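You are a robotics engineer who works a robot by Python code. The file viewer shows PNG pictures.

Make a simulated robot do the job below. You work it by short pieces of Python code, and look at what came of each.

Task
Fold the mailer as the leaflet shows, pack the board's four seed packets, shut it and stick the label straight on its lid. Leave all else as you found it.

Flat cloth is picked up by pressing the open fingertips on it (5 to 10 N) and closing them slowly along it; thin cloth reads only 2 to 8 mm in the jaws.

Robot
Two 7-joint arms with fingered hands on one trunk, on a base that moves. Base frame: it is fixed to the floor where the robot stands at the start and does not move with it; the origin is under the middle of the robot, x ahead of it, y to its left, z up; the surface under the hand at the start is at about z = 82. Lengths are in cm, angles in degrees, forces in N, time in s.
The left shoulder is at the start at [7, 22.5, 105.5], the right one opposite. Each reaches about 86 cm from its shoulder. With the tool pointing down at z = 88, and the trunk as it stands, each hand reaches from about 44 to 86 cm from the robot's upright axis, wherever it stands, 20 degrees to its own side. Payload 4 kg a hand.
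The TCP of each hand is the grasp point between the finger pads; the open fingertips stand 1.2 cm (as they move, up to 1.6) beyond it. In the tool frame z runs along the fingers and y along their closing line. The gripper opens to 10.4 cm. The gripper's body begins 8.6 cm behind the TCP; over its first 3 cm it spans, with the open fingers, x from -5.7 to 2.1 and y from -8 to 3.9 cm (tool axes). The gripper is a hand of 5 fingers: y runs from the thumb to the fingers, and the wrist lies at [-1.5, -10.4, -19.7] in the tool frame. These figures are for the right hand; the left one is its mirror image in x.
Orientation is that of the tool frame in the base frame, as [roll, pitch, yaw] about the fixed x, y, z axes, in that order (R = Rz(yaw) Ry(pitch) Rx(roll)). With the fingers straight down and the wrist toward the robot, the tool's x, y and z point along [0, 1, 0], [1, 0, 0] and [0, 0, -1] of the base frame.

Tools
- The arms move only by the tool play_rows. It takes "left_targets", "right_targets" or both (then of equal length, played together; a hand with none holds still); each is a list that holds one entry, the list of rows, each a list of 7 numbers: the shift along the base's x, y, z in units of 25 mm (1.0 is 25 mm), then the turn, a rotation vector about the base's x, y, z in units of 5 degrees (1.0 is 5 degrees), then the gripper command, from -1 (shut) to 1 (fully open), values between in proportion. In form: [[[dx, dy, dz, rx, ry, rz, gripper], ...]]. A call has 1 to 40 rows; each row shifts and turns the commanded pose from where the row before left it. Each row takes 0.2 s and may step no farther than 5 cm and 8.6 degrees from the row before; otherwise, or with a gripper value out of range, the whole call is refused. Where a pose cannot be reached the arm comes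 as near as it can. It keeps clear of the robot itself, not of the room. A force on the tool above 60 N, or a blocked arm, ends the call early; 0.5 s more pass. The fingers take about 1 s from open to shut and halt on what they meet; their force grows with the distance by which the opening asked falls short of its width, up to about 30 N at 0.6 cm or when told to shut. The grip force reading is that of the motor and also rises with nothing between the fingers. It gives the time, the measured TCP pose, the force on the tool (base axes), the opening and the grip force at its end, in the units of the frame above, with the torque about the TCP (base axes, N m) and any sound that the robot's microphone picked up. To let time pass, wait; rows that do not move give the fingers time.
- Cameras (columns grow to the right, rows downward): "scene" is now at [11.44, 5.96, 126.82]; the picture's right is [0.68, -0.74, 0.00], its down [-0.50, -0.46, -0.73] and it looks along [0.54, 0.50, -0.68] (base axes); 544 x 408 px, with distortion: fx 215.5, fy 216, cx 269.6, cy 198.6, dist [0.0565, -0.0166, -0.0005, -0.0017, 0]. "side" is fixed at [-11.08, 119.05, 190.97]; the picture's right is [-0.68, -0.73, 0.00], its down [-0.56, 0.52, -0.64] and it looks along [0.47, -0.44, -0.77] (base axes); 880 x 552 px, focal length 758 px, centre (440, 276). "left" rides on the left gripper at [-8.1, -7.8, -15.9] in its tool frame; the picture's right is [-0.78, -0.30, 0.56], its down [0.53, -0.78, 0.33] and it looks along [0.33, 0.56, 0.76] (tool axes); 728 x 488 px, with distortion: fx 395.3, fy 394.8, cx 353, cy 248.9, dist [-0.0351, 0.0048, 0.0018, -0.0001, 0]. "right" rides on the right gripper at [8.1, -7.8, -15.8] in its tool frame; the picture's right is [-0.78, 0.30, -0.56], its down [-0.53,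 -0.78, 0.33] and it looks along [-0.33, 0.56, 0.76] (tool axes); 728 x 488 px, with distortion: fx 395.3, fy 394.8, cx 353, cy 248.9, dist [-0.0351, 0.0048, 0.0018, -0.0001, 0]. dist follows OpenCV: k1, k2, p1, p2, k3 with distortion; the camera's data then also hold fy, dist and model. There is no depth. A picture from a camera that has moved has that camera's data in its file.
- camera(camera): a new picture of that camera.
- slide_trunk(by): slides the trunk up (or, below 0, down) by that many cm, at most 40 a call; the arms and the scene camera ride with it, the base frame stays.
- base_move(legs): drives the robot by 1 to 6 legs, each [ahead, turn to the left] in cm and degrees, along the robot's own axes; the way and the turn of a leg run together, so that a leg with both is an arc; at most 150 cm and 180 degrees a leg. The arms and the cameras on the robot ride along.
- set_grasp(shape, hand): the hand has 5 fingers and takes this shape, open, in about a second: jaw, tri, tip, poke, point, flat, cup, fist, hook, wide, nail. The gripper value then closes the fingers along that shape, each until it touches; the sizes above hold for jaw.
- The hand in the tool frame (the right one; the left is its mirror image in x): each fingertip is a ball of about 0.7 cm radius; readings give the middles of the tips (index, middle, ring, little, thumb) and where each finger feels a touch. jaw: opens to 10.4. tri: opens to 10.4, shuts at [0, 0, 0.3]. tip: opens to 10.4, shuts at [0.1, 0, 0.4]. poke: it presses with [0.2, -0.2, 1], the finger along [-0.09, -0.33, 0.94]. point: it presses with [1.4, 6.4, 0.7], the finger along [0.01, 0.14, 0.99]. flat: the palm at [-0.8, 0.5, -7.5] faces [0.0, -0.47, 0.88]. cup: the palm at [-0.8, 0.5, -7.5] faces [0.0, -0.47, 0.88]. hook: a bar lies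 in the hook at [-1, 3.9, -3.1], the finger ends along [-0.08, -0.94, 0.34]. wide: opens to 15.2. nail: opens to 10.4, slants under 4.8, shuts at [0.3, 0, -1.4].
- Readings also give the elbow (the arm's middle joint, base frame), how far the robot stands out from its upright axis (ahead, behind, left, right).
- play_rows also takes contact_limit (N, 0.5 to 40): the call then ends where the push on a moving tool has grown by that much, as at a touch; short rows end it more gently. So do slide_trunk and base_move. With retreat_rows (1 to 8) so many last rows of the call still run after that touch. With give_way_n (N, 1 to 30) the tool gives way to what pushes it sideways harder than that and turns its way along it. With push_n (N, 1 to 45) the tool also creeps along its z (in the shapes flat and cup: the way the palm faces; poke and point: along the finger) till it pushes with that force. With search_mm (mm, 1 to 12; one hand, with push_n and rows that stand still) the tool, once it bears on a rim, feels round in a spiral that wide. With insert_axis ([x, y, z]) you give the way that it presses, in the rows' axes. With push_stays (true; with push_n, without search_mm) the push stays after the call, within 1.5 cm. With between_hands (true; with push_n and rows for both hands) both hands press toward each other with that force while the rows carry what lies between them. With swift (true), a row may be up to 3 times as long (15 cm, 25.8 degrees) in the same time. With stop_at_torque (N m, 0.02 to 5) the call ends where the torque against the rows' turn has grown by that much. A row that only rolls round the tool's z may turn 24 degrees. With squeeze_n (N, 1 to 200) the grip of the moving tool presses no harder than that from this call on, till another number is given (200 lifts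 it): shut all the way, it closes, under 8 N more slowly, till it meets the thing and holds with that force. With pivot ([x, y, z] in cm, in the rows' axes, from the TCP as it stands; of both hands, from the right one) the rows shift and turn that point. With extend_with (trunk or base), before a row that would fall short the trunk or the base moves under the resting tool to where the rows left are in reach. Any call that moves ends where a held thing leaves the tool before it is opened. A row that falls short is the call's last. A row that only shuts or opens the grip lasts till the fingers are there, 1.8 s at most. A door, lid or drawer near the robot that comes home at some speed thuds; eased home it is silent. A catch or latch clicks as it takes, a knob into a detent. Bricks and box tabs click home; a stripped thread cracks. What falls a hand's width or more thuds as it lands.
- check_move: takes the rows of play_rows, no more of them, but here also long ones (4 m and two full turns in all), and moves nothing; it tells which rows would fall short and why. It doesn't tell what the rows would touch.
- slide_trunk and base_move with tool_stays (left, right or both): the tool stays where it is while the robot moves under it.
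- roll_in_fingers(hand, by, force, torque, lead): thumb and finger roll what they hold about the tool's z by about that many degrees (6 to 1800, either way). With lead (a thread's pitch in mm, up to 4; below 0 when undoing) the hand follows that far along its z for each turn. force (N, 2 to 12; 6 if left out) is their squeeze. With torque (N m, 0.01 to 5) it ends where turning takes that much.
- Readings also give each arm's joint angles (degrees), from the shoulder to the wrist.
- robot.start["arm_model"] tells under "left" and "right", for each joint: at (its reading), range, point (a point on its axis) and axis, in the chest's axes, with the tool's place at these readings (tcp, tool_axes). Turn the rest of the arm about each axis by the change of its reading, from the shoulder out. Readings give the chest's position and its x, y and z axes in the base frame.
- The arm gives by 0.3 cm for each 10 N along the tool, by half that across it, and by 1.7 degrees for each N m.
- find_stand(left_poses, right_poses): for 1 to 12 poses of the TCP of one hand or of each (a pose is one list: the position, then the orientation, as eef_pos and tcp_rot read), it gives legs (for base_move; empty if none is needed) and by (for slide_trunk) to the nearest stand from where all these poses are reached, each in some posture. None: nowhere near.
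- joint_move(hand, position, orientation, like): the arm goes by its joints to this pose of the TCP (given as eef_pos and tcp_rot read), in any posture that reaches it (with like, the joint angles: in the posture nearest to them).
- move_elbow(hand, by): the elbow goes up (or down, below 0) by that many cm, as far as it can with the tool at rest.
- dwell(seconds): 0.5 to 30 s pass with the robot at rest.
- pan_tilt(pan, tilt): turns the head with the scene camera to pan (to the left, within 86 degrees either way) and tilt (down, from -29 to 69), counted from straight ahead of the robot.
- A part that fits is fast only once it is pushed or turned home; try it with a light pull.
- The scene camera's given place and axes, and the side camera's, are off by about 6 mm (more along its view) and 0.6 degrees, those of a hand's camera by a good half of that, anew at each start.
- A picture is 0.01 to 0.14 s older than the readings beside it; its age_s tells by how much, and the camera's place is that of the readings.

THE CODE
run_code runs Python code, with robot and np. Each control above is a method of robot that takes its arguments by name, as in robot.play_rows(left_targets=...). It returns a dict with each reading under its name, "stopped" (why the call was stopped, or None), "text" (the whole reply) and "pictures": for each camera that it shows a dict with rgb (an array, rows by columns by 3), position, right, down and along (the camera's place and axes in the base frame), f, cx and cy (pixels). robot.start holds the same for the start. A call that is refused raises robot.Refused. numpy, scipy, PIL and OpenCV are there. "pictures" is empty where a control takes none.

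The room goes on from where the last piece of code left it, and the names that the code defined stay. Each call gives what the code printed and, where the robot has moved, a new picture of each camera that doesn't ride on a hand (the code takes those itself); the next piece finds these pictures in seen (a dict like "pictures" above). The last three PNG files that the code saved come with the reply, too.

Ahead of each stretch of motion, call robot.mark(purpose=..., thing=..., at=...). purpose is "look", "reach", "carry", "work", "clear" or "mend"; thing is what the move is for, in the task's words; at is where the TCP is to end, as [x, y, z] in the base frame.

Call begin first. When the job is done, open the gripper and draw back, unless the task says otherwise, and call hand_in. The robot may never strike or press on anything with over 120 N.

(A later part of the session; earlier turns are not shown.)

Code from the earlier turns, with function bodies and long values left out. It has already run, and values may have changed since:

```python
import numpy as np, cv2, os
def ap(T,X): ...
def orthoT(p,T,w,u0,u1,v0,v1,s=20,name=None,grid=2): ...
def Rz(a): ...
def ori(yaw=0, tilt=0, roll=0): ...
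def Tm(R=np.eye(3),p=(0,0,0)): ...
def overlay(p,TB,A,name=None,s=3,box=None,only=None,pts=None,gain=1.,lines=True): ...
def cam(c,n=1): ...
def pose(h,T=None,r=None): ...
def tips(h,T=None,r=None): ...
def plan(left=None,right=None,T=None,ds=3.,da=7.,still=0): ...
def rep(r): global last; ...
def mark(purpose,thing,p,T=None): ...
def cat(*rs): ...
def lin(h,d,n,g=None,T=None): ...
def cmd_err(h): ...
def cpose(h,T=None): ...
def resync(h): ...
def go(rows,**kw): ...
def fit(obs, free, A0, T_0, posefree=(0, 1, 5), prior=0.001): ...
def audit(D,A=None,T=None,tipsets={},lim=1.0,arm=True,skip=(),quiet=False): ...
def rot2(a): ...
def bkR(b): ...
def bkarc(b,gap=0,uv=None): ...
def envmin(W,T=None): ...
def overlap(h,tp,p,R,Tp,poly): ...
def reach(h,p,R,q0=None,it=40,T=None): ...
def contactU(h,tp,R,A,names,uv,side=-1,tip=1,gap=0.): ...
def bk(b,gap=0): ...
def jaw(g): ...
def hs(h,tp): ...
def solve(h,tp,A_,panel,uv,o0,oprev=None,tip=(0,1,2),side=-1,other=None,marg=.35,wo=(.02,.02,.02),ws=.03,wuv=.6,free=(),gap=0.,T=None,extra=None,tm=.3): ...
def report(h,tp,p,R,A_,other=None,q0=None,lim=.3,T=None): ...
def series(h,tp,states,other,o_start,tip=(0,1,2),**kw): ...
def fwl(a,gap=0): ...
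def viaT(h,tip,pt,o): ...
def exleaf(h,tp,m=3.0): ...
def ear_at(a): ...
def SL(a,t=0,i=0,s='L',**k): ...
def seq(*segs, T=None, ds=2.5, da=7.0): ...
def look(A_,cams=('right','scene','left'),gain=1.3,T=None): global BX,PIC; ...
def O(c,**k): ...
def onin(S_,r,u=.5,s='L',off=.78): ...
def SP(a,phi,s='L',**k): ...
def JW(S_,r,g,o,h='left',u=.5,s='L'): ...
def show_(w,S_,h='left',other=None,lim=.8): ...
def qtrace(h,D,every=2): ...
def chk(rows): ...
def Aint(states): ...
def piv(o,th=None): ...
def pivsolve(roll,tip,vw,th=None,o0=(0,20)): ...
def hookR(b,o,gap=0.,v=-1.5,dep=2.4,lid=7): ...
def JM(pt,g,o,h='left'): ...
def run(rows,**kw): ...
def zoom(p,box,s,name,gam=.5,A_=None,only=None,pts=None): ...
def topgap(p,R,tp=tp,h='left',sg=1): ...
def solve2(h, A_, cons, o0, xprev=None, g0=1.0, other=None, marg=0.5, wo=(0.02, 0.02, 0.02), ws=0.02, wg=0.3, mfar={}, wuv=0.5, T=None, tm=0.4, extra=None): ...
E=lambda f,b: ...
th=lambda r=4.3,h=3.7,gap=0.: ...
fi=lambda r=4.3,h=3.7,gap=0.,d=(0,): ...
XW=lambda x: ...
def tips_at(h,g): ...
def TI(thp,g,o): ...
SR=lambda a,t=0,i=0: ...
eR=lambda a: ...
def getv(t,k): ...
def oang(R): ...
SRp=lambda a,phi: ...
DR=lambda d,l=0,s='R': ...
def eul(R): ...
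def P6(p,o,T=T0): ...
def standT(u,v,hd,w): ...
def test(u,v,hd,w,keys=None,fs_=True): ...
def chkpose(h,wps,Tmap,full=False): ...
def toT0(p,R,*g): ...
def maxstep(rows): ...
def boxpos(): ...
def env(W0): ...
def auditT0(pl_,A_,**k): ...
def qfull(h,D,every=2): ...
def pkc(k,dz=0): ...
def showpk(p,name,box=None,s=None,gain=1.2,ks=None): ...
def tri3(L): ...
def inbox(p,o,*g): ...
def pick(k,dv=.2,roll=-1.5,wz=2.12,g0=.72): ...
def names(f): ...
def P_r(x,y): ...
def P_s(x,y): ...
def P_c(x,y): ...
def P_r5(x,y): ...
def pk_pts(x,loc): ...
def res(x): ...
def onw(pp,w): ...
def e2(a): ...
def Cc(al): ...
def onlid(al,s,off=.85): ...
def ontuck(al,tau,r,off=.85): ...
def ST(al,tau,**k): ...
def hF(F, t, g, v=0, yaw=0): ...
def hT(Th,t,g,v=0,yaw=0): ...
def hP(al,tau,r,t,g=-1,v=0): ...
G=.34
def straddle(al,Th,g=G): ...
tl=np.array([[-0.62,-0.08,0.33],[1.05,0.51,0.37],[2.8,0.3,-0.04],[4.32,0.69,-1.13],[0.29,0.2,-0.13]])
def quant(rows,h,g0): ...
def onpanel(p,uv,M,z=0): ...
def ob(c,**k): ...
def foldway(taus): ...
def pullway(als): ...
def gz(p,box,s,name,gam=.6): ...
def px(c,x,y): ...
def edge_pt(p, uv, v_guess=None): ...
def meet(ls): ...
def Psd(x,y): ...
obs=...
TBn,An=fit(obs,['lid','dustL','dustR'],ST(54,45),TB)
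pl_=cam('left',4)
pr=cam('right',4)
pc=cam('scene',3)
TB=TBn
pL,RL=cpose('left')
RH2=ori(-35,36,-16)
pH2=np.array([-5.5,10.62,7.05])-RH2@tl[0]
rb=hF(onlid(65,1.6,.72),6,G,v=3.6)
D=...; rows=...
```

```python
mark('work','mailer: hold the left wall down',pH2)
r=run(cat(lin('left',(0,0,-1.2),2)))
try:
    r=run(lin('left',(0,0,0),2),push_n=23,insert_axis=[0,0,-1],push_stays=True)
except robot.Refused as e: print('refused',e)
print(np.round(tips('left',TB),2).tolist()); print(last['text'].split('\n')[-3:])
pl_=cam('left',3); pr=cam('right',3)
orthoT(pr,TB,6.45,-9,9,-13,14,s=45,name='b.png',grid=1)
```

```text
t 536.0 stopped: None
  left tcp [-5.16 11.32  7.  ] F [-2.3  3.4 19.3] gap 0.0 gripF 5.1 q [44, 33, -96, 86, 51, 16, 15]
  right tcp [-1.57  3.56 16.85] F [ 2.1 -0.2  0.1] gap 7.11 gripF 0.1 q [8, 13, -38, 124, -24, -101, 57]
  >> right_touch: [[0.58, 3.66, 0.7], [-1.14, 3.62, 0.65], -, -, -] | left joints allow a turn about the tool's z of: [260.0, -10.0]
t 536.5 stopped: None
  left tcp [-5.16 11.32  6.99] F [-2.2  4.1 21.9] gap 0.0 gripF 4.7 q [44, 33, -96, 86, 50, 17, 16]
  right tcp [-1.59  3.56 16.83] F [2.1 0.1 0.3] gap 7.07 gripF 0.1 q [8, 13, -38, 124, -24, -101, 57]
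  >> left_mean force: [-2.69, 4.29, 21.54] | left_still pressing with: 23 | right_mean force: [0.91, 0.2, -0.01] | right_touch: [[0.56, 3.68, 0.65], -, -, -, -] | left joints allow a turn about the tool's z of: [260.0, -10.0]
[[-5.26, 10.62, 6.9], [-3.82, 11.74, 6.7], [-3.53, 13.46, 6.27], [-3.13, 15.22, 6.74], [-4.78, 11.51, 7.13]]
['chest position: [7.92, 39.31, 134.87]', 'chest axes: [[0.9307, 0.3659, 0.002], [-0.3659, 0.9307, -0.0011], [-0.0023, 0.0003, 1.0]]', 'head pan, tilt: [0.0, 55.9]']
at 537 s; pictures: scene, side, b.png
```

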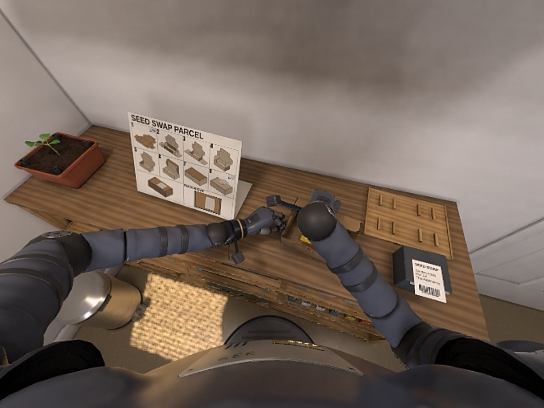

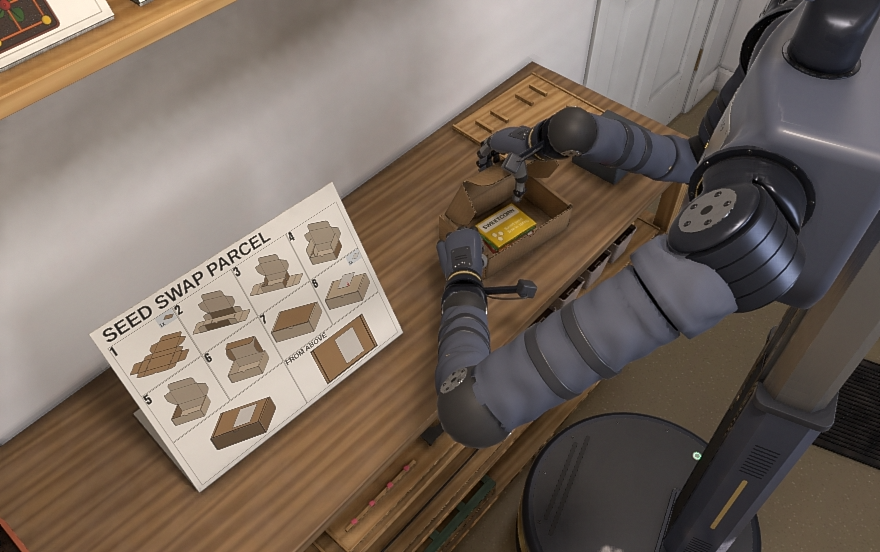

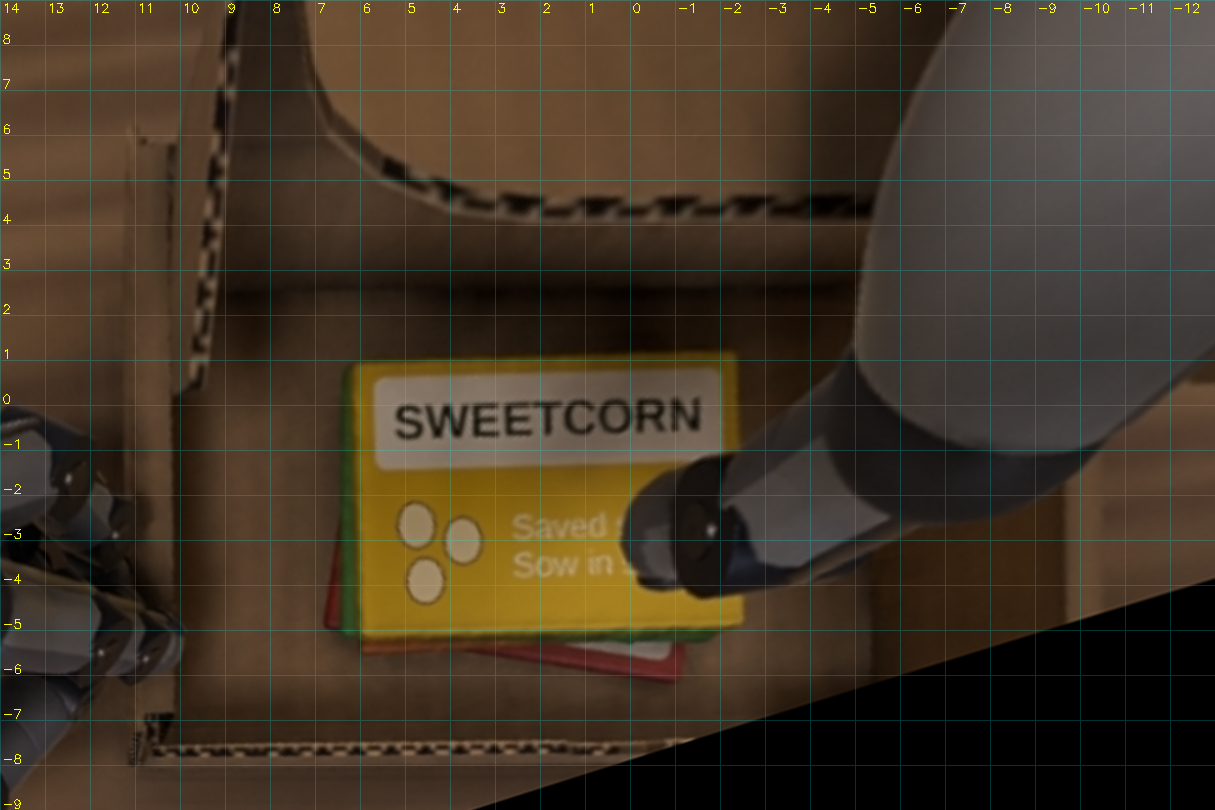

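```python
TB=TB@Tm(Rz(.3),np.array([-.2,.12,0]))
Hh=np.array([6.9,6.2]); V2=4.2; YW=3
way=[hF(onlid(al,s,.72),t,G,v=v,yaw=yw) for al,s,t,v,yw in ((60,1.5,5.5,3.7,1),(54,1.5,5,3.9,2),(49,1.4,4.5,4.0,YW),(43,1.4,3.5,4.1,YW),(38,1.4,2.5,V2,YW),(33,1.5,1.5,V2,YW),(29,1.8,0.5,V2,YW))]
rows,D=plan(right=way,ds=1.2,da=7)
bad=audit(D,ST(29,45),lim=.5,skip=('tuck','lid','dustL','dustR'),tipsets={'right':jaw(G)}); print(chk(rows),qtrace('right',D,2))
mark('work','mailer: shut the lid',way[-1][0])
r=go(rows,contact_limit=7)
print(np.round(tips('right',TB),2).tolist()); print(np.round(tips('left',TB),2).tolist())
look(ST(29,45),cams=('right','left'))
```

```text
rows 7 {}
every row is in reach [[8, -37, -25, -102, 56], [5, -38, -26, -101, 55], [3, -39, -27, -100, 54], [0, -39, -27, -98, 55]]
t 540.0 stopped: stopped in row 7 (right hand): the force on the tool changed by as much as was asked; the commanded pose now lies on the row's line, as far along as the tool got
  left tcp [-4.89 11.21  6.98] F [-3.2  4.2 21.6] gap 0.0 gripF 5.0 q [44, 33, -97, 86, 50, 17, 16]
  right tcp [-6.57  4.02 13.63] F [0.9 0.8 1.6] gap 7.1 gripF 0.1 q [3, 12, -42, 124, -25, -100, 59]
  >> left_still pressing with: 23 | right_touch: [[0.58, 3.77, 0.86], -, -, -, -] | right joints allow a turn about the tool's z of: [40.0, -290.0] | stopped in row 7 (right hand): the force on the tool changed by as much as was asked; the commanded pose now lies on the row's line, as far along as the tool got
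[[-2.52, 4.9, 13.32], [-2.36, 3.13, 13.35], [-2.19, 1.57, 13.84], [-2.04, 0.06, 15.0], [-10.87, 3.76, 13.26]]
[[-4.99, 10.51, 6.89], [-3.55, 11.63, 6.69], [-3.25, 13.34, 6.26], [-2.84, 15.1, 6.73], [-4.51, 11.4, 7.12]]
{'right': ((151, 136, 529, 485), 3.152), 'left': ((278, 56, 671, 450), 2.792)}
at 540 s; pictures: scene, side, a.png, b.png
```

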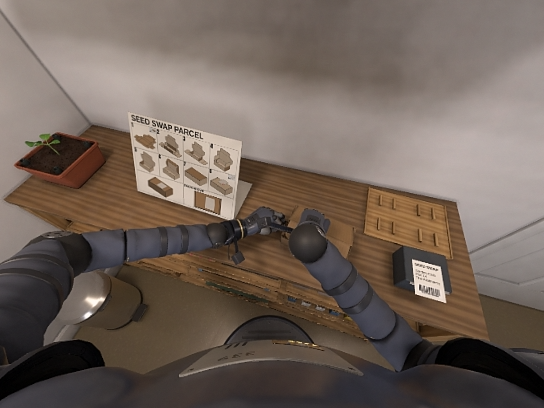

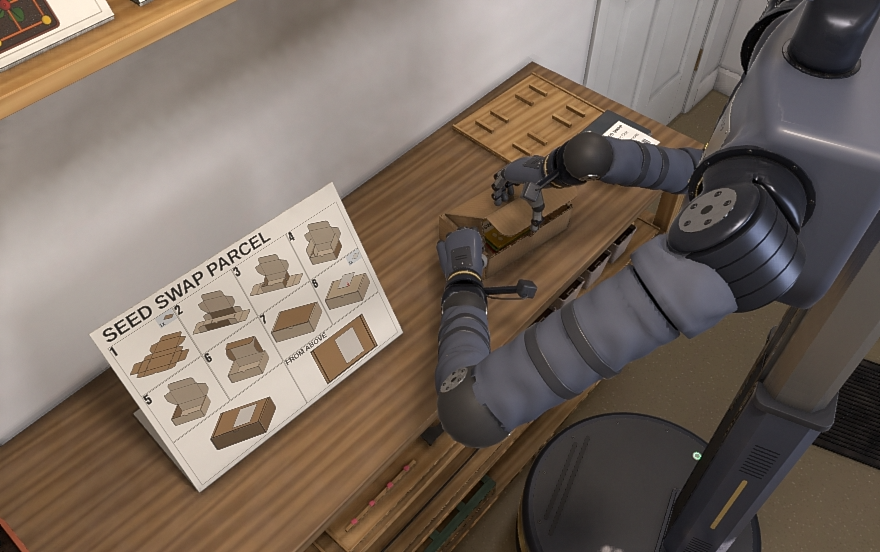

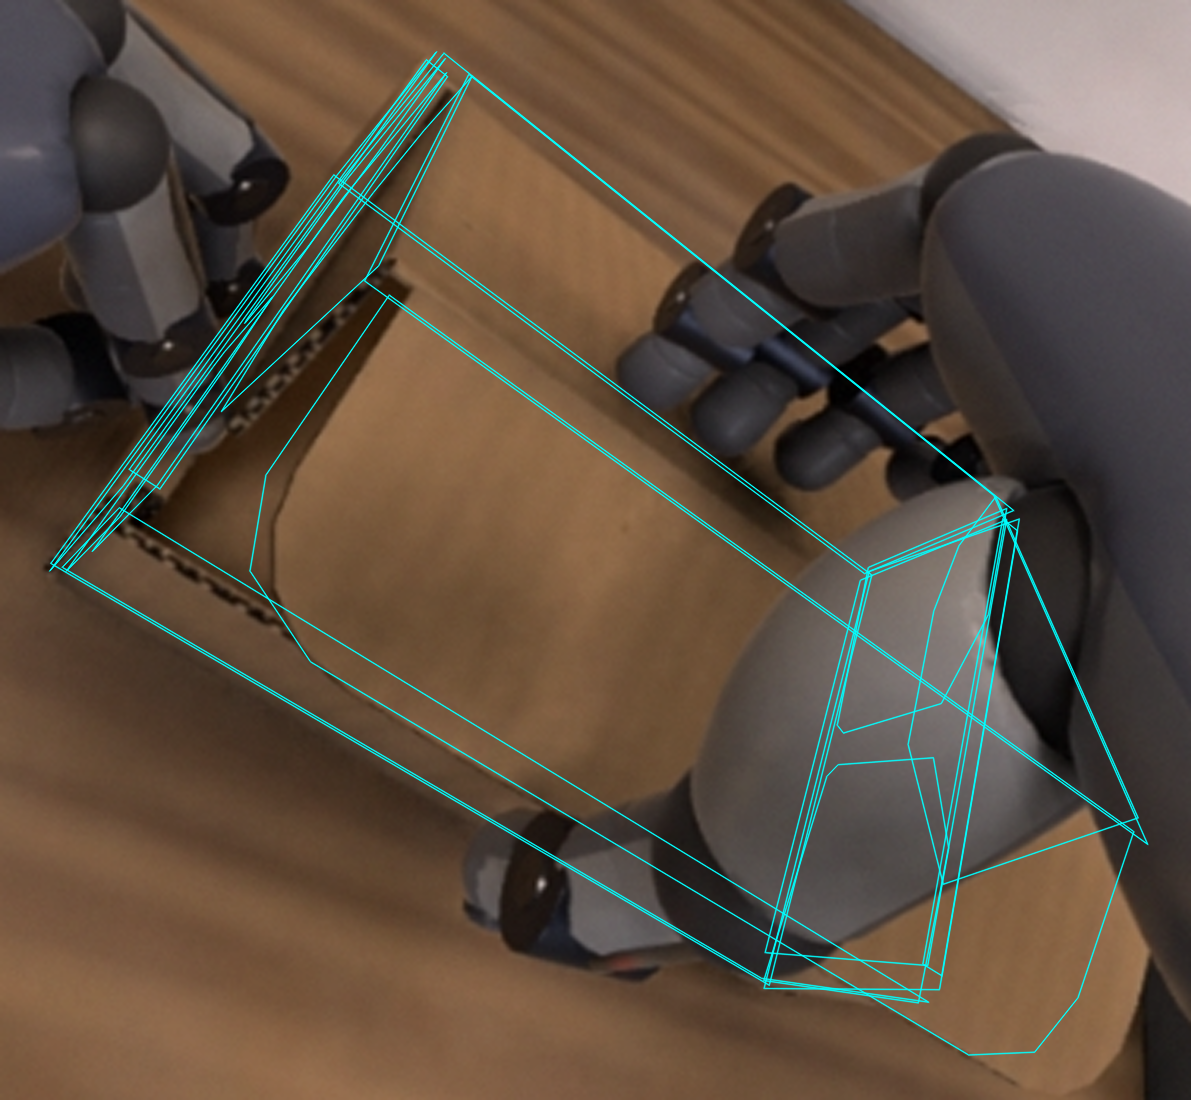

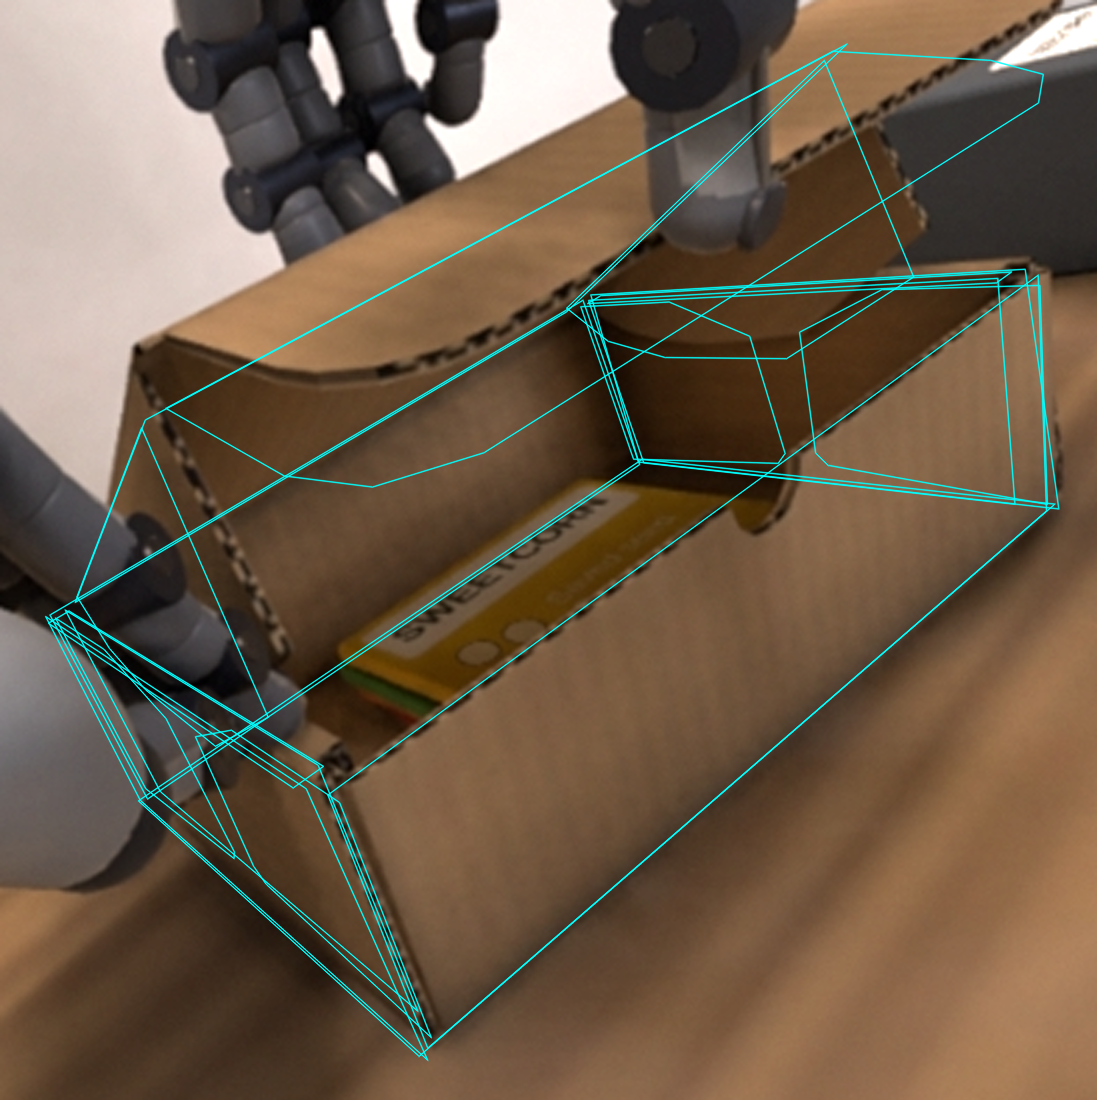

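```python
pl_=cam('left',4); pr=cam('right',4)
orthoT(pl_,TB,6.45,-9,-1,7,14,s=110,name='a.png',grid=1)
orthoT(pr,TB,6.45,-9,1,7,14,s=100,name='b.png',grid=1)
Mi=np.linalg.inv(TB)
for p in (pl_,pr):
    o=ap(Mi,np.array(p['position'],float)); t=tips('left',TB)[0]; print(np.round(o,1),np.round(o+(t-o)*(6.45-o[2])/(t[2]-o[2]),2))
gz(pr,(160,210,280,330),8,'c.png',.55)
print(np.round(cpose('right')[0],2),cmd_err('right'),np.round(cpose('left')[0],2),cmd_err('left'))
```

```text
[-21.5  15.9  16.5] [-4.23 10.25  6.45]
[-15.8  11.5  29. ] [-4.78 10.49  6.45]
[-6.42  4.04 13.46] [-0. -0.  0.] [-4.92 11.19  5.66] [-0.  0. -0.]
at 540 s; pictures: scene, side, a.png, b.png, c.png
```

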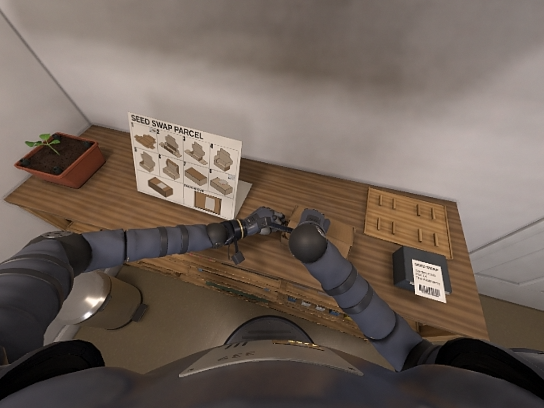

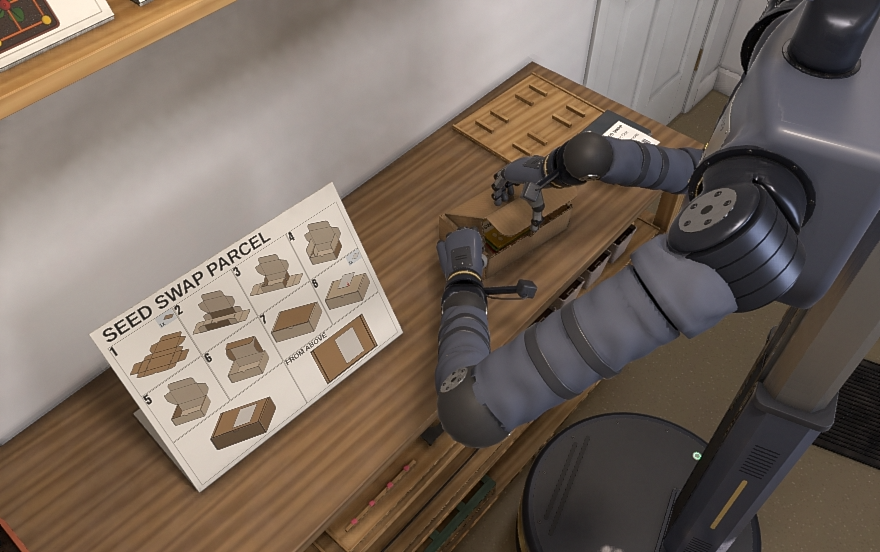

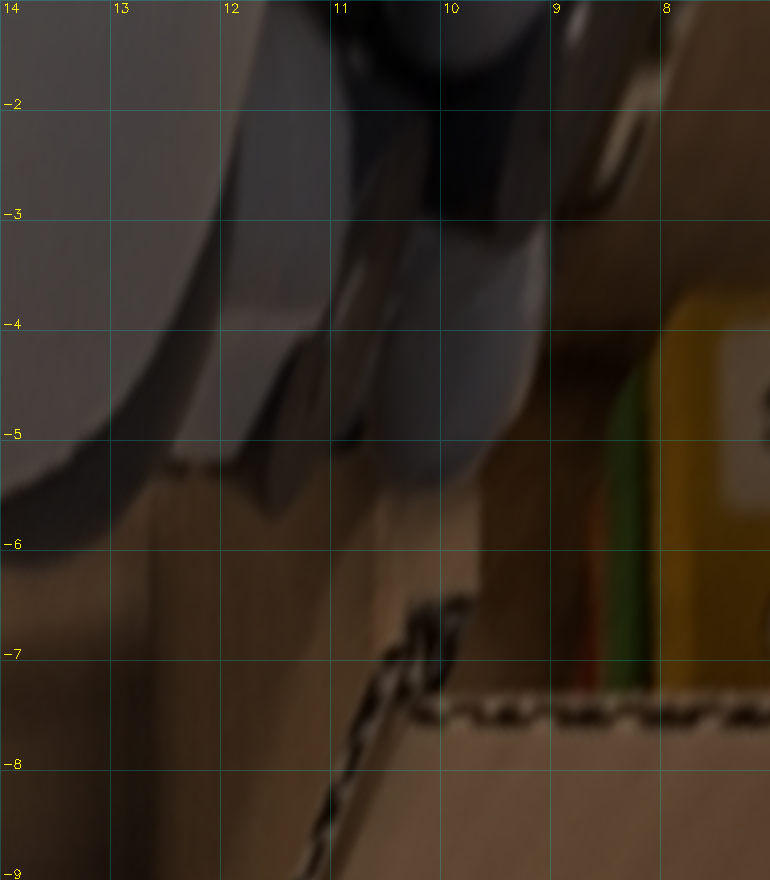

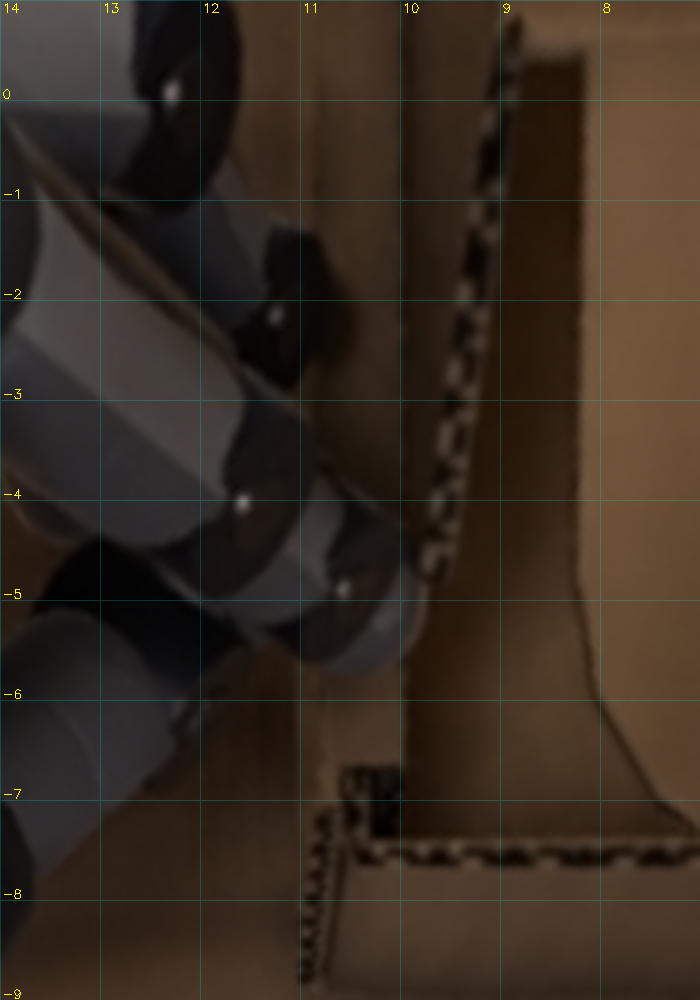

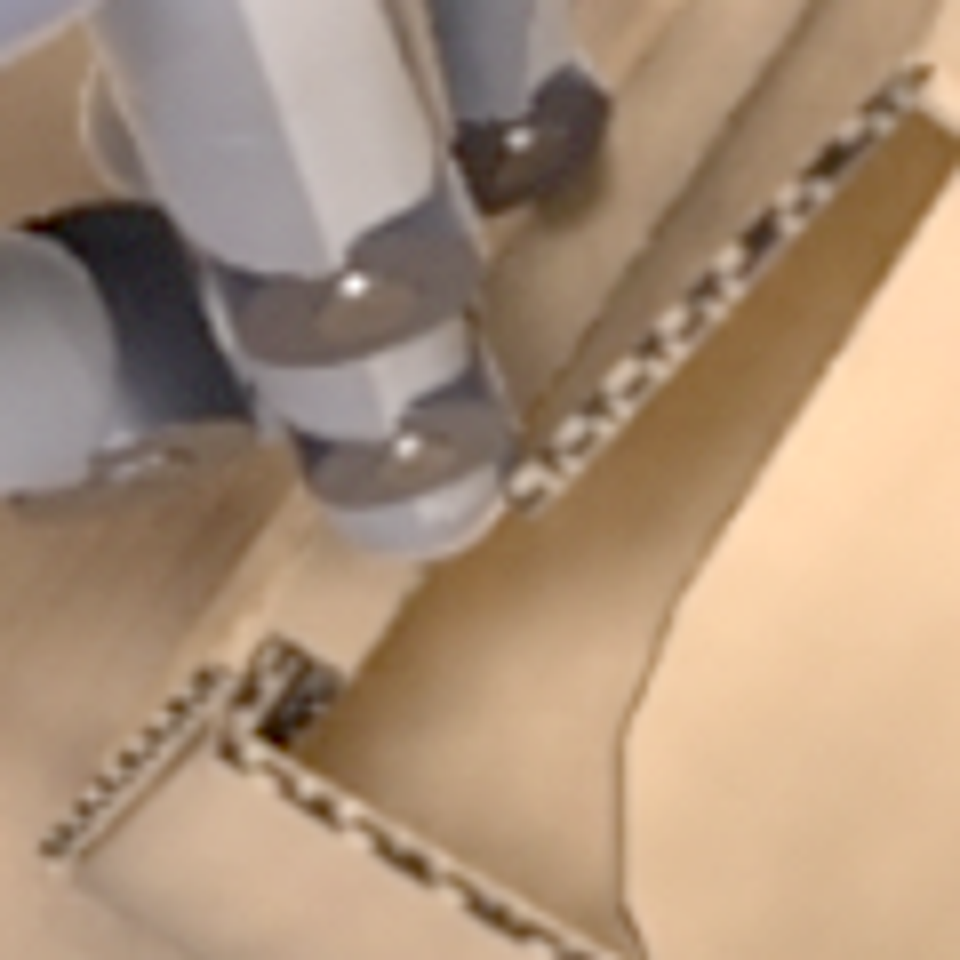

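```python
mark('mend','mailer: shift the holding finger',(-5.8,11.4,7.0))
rows=cat(lin('left',(0,0,1.55),1),lin('left',(-.9,.24,.1),1),lin('left',(0,0,-.45),1),lin('left',(0,0,-1.1),2))
r=run(rows)
r=run(lin('left',(0,0,0),1),push_n=23,insert_axis=[0,0,-1],push_stays=True)
print(np.round(tips('left',TB),2).tolist()); print(np.round(tips('right',TB),2).tolist())
pr=cam('right',4)
orthoT(pr,TB,6.45,-9,7,6,14,s=65,name='b.png',grid=1)
gz(pr,(160,210,280,330),8,'c.png',.55)
```

```text
t 541.5 stopped: None
  left tcp [-5.97 11.44  6.89] F [-5.5  2.  20. ] gap 0.0 gripF 5.3 q [44, 34, -96, 87, 50, 17, 16]
  right tcp [-6.75  3.97 13.6 ] F [0.4 0.2 0.6] gap 6.98 gripF 0.1 q [2, 13, -42, 124, -25, -100, 59]
  >> left_touch: [[-0.24, 0.28, 0.69], -, -, -, -] | right_touch: [[0.62, 3.99, 0.82], [-0.8, 4.2, 1.04], -, -, -] | left joints allow a turn about the tool's z of: [260.0, -10.0]
t 543.0 stopped: None
  left tcp [-5.99 11.46  6.87] F [-5.5  0.5 22.3] gap 0.0 gripF 5.6 q [44, 34, -96, 87, 50, 17, 16]
  right tcp [-6.77  3.95 13.62] F [-0.2 -0.   1.2] gap 7.16 gripF 0.0 q [2, 13, -42, 124, -25, -100, 59]
  >> left_still pressing with: 23 | left_touch: [[-0.28, 0.22, 0.68], -, -, -, -] | right_touch: [[0.7, 3.92, 0.9], -, -, -, -] | left joints allow a turn about the tool's z of: [260.0, -10.0]
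[[-6.12, 10.78, 6.81], [-4.72, 11.79, 6.56], [-4.34, 13.58, 6.13], [-3.85, 15.35, 6.72], [-5.65, 11.58, 6.92]]
[[-2.63, 4.84, 13.33], [-2.61, 3.12, 13.4], [-2.4, 1.5, 13.82], [-2.25, -0.01, 14.99], [-11.08, 3.7, 13.25]]
at 546 s; pictures: scene, side, b.png, c.png
```

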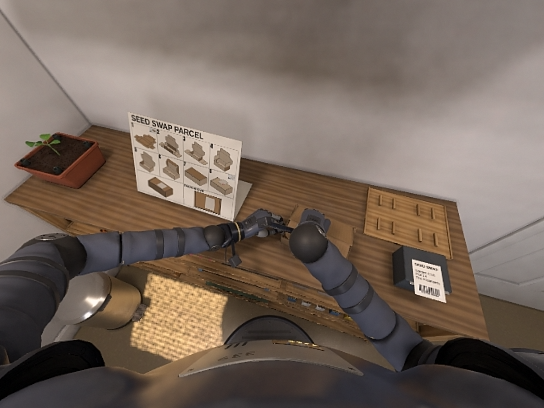

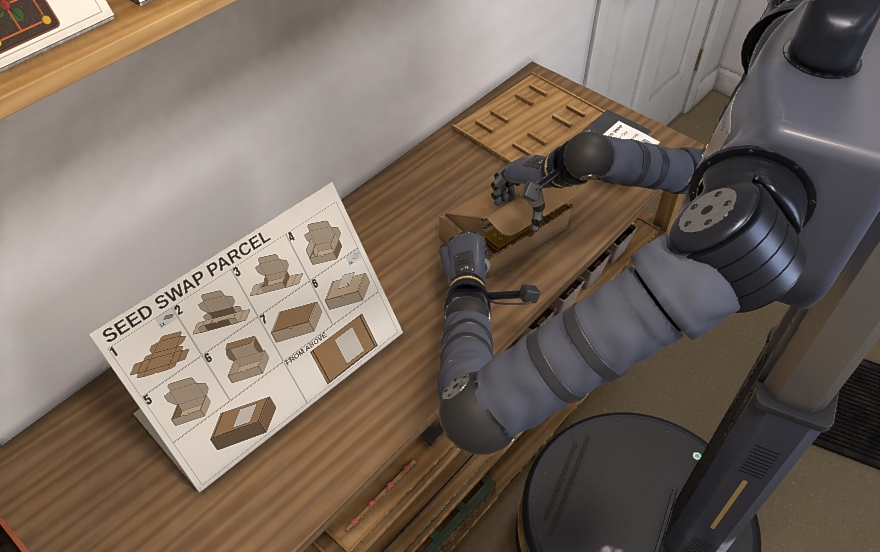

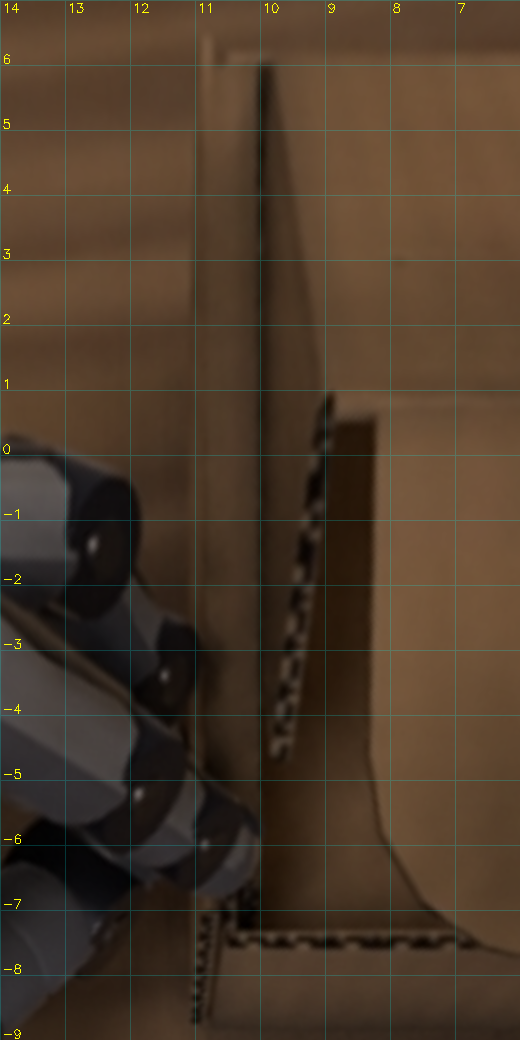

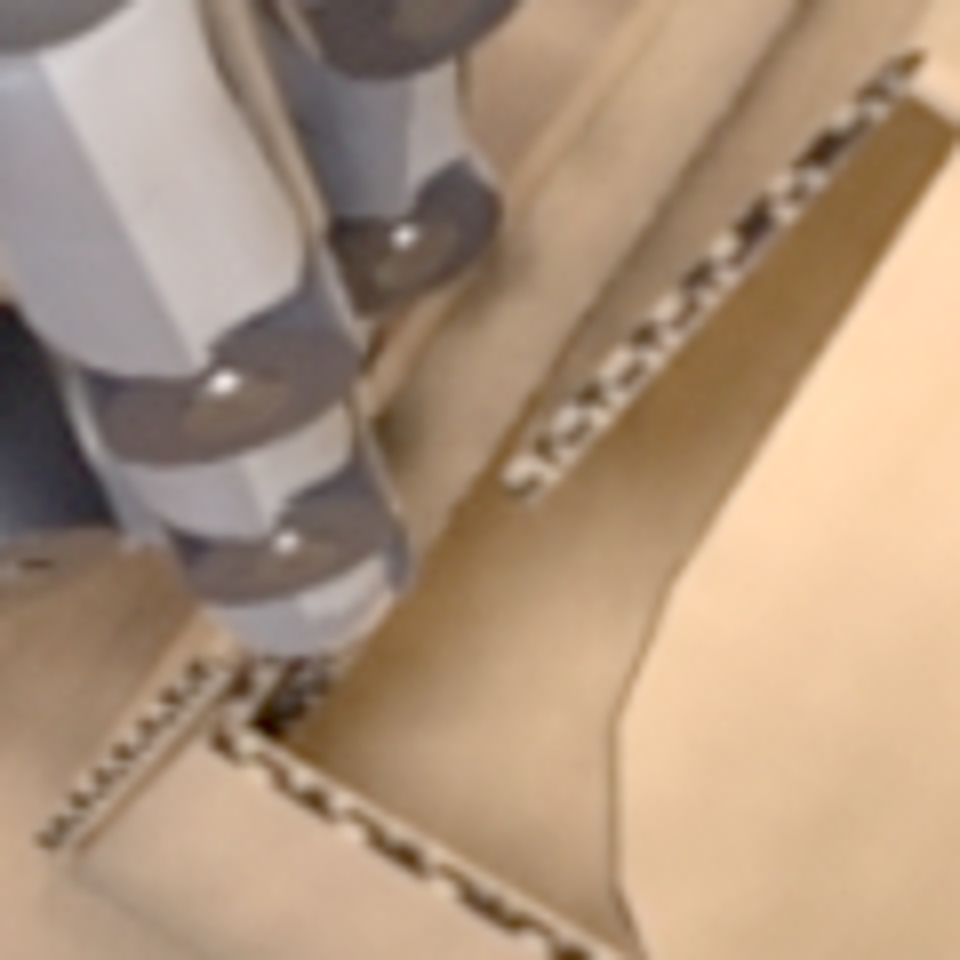

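```python
def setv(h_,v=V2,yaw=0): 
    p,R,g=h_; return (np.array([p[0],v,p[2]]),R,g)
Hh=np.array([6.35,6.2])
way=[hF(onlid(32,1.7,.72),.5,G,v=V2,yaw=2),hF(onlid(29.5,2.1,.72),-1.5,G,v=V2,yaw=1)]
for hu,al,tau,r_ in ((6.35,29,45,4.5),(6.45,29,60,4.3),(6.6,29,75,4.1),(6.7,28.5,90,3.8),(6.75,28,105,3.5)):
    Hh=np.array([hu,6.2]); h_,s,t=straddle(al,ontuck(al,tau,r_,.8)); way.append(setv(h_)); print(al,tau,np.round(ontuck(al,tau,r_,.8),2),round(s,1),round(t,1))
rows,D=plan(right=way,ds=1.0,da=7)
bad=audit(D,ST(29,45),lim=.5,skip=('tuck','lid','dustL','dustR'),tipsets={'right':jaw(G)}); print(chk(rows),qtrace('right',D,2))
mark('work','mailer: tuck the front flap in',way[-1][0])
r=go(rows,contact_limit=14)
print(np.round(tips('right',TB),2).tolist()); print(np.round(tips('left',TB),2).tolist())
look(ST(28,98),cams=('right','left'))
```

```text
29 45 [-9.61 12.06] 3.9 -4.6
29 60 [-9.06 11.  ] 4.4 0.8
29 75 [-8.24 10.13] 5.2 4.2
28.5 90 [-7.28  9.47] 6.2 5.1
28 105 [-6.34  9.1 ] 7.3 3.9
rows 7 {}
every row is in reach [[3, -41, -24, -100, 58], [3, -38, -23, -101, 57], [2, -39, -27, -96, 60], [1, -39, -30, -91, 61]]
t 552.5 stopped: None
  left tcp [-5.94 11.45  6.86] F [-6.5  3.8 23.7] gap 0.0 gripF 4.9 q [44, 34, -96, 87, 50, 17, 16]
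  right tcp [-2.49  4.08 10.01] F [-2.7  0.2  3.9] gap 6.89 gripF 5.3 q [3, 13, -40, 115, -27, -90, 64]
  >> left_still pressing with: 23 | left_touch: [[-0.36, 0.28, 0.69], -, -, -, -] | right_touch: [[0.64, 3.69, 0.83], [-1.25, 4.23, 1.17], -, -, [-0.02, -3.93, 0.58]] | right joints allow a turn about the tool's z of: [50.0, -280.0]
[[1.65, 4.8, 10.04], [1.75, 3.09, 10.1], [1.26, 1.4, 10.43], [0.99, 0.03, 11.51], [-6.85, 4.07, 9.24]]
[[-6.08, 10.77, 6.8], [-4.68, 11.79, 6.55], [-4.3, 13.57, 6.12], [-3.81, 15.34, 6.71], [-5.61, 11.58, 6.91]]
{'right': ((118, 151, 587, 488), 2.772), 'left': ((278, 61, 658, 434), 2.949)}
at 555 s; pictures: scene, side, a.png, b.png
```

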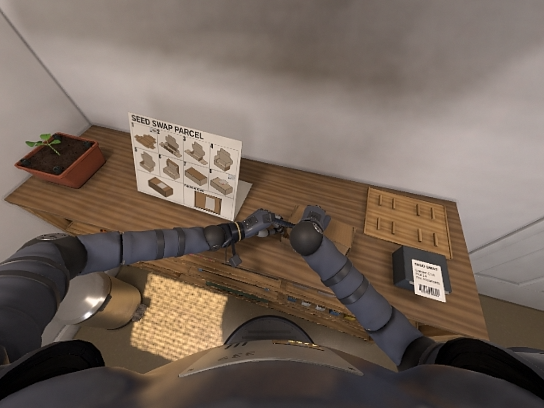

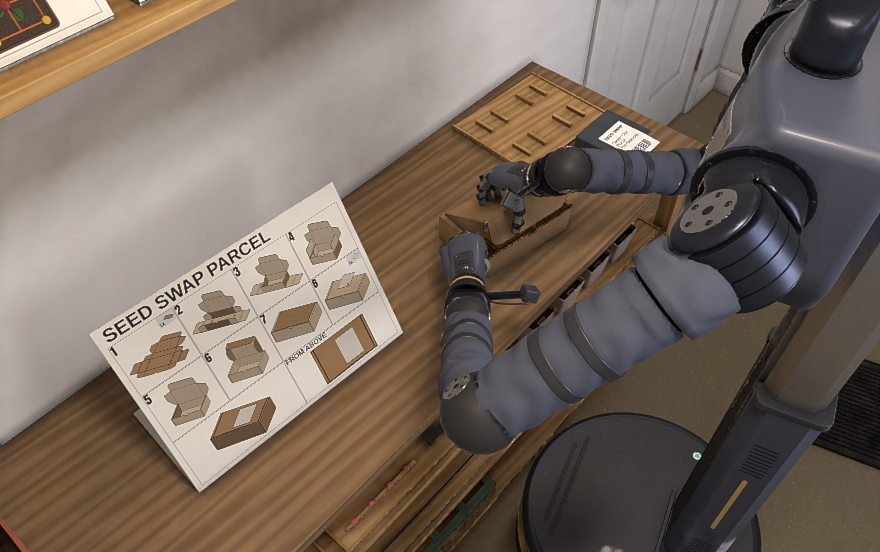

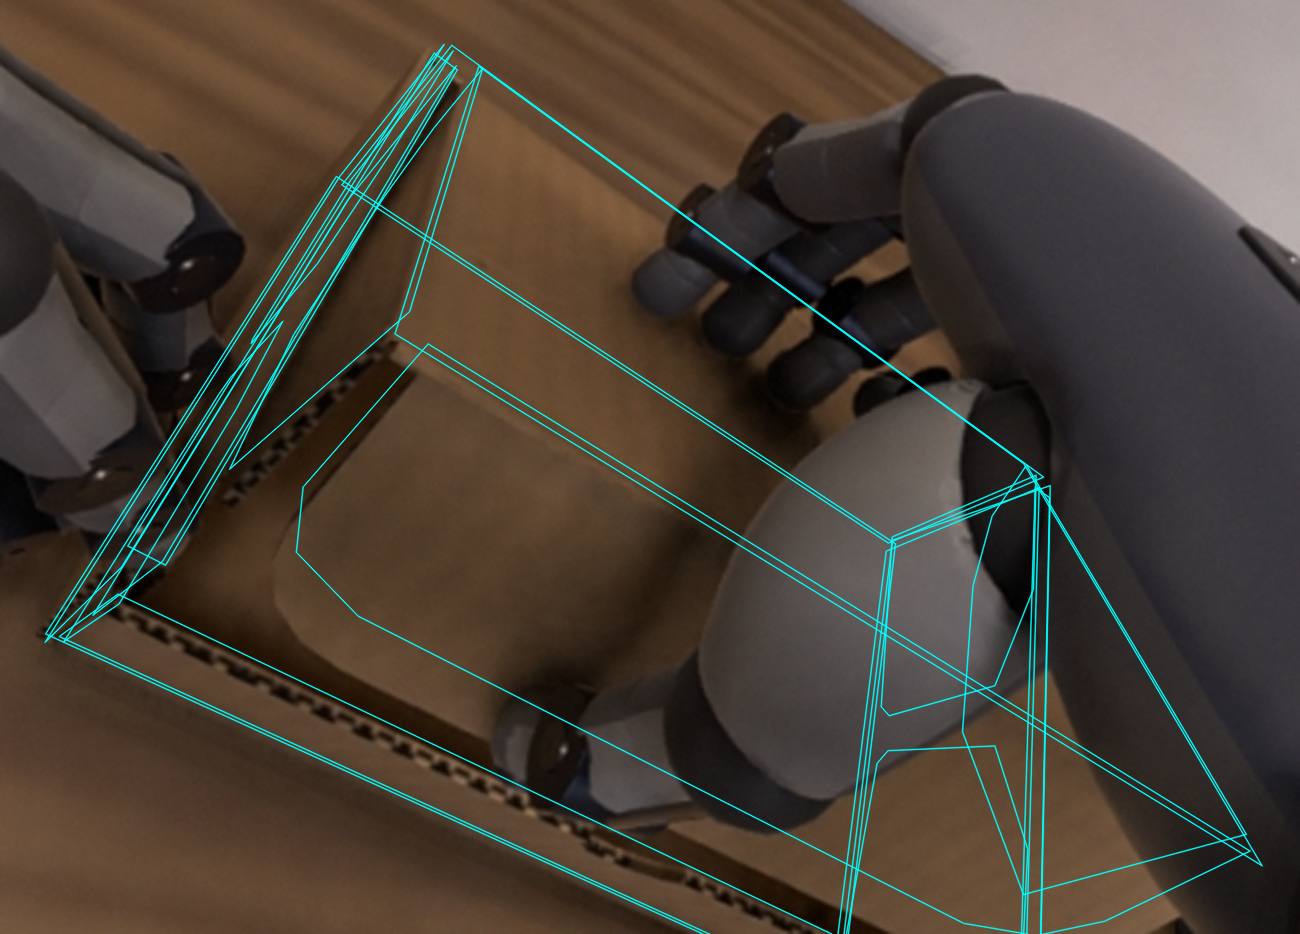

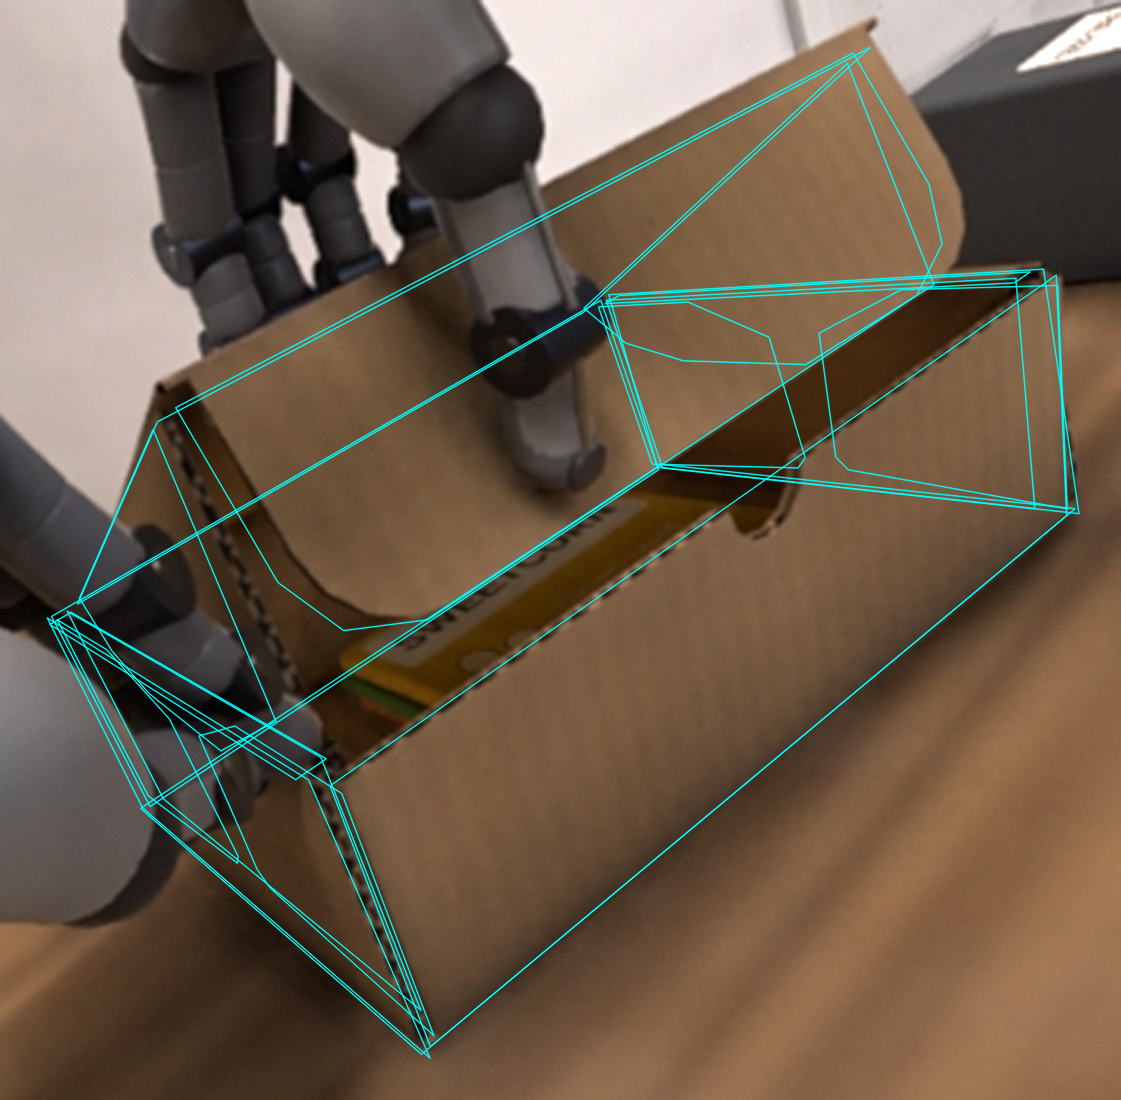

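```python
tipL=[edge_pt(PIC['right'],px('right',*q)) for q in [(370,685),(470,735),(760,868)]]+[edge_pt(PIC['left'],px('left',*q)) for q in [(470,597),(700,445),(850,345)]]
T_=meet(tipL); print('tip',np.round(T_,2))
C_=meet([edge_pt(PIC['right'],px('right',392,345)),edge_pt(PIC['left'],px('left',163,387))]); print('crease',np.round(C_,2))
fw=[edge_pt(PIC['right'],px('right',300,700)),edge_pt(PIC['right'],px('right',750,910)),edge_pt(PIC['left'],px('left',520,655)),edge_pt(PIC['left'],px('left',900,387))]
print('front wall top',np.round(meet(fw),2)); 
print('psi',np.degrees(np.arctan2(*(T_-C_)[::-1]))%360,np.linalg.norm(T_-C_))
print(np.round(cpose('right')[0],2),oang(cpose('right')[1]),oang(pose('right',TB)[1]))
```

```text
tip [-7.09  7.64]
crease [-4.9 12.8]
front wall top [-7.4   6.34]
psi 247.03500156518209 5.607050817957234
[-2.12  4.2   9.68] [ 0.  5. -0.] [1. 6. 0.]
at 555 s; pictures: none, as the robot has not moved
```

```python
dd=8.49
def fromT(Th,Fw,v=V2):
    t=np.degrees(np.arcsin((Fw-Th[1])/dd))+.9
    return setv(hT(np.array(Th),t,G),v)
# commanded = wanted + the arm's give
way=[fromT((-6.0,8.75),9.2),fromT((-5.95,8.15),8.6),fromT((-6.3,7.75),8.05)]
rows,D=plan(right=way,ds=.6,da=7)
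print([np.round(w[0],2).tolist() for w in way],[oang(w[1]) for w in way])
r=go(rows,contact_limit=8)
print(np.round(tips('right',TB),2).tolist()); print(np.round(tips('left',TB),2).tolist())
look(ST(19,98),cams=('right','left'))
```

```text
[[-1.78, 4.2, 9.27], [-1.73, 4.2, 8.67], [-2.07, 4.2, 8.2]] [array([-0.,  4.,  0.]), array([-0.,  4.,  0.]), array([-0.,  3.,  0.])]
t 558.9 stopped: None
  left tcp [-5.96 11.46  6.84] F [-4.4  2.  22.3] gap 0.0 gripF 4.3 q [44, 34, -96, 87, 50, 17, 16]
  right tcp [-2.42  4.24  8.68] F [-3.9  0.3  8.9] gap 6.96 gripF 4.5 q [3, 13, -40, 113, -26, -89, 64]
  >> left_still pressing with: 23 | left_touch: [[-0.32, 0.27, 0.7], -, -, -, -] | right_touch: [[0.75, 4.14, 1.17], [-1.02, 4.16, 1.13], -, -, [0.01, -3.9, 0.35]] | right joints allow a turn about the tool's z of: [50.0, -280.0]
[[1.55, 4.81, 8.71], [1.64, 3.11, 8.69], [1.26, 1.41, 8.94], [1.08, 0.18, 10.13], [-6.8, 4.23, 7.99]]
[[-6.02, 10.7, 6.8], [-4.69, 11.8, 6.54], [-4.31, 13.58, 6.1], [-3.83, 15.36, 6.69], [-5.62, 11.59, 6.89]]
{'right': ((124, 139, 576, 488), 2.876), 'left': ((278, 86, 658, 433), 3.17)}
at 562 s; pictures: scene, side, a.png, b.png
```

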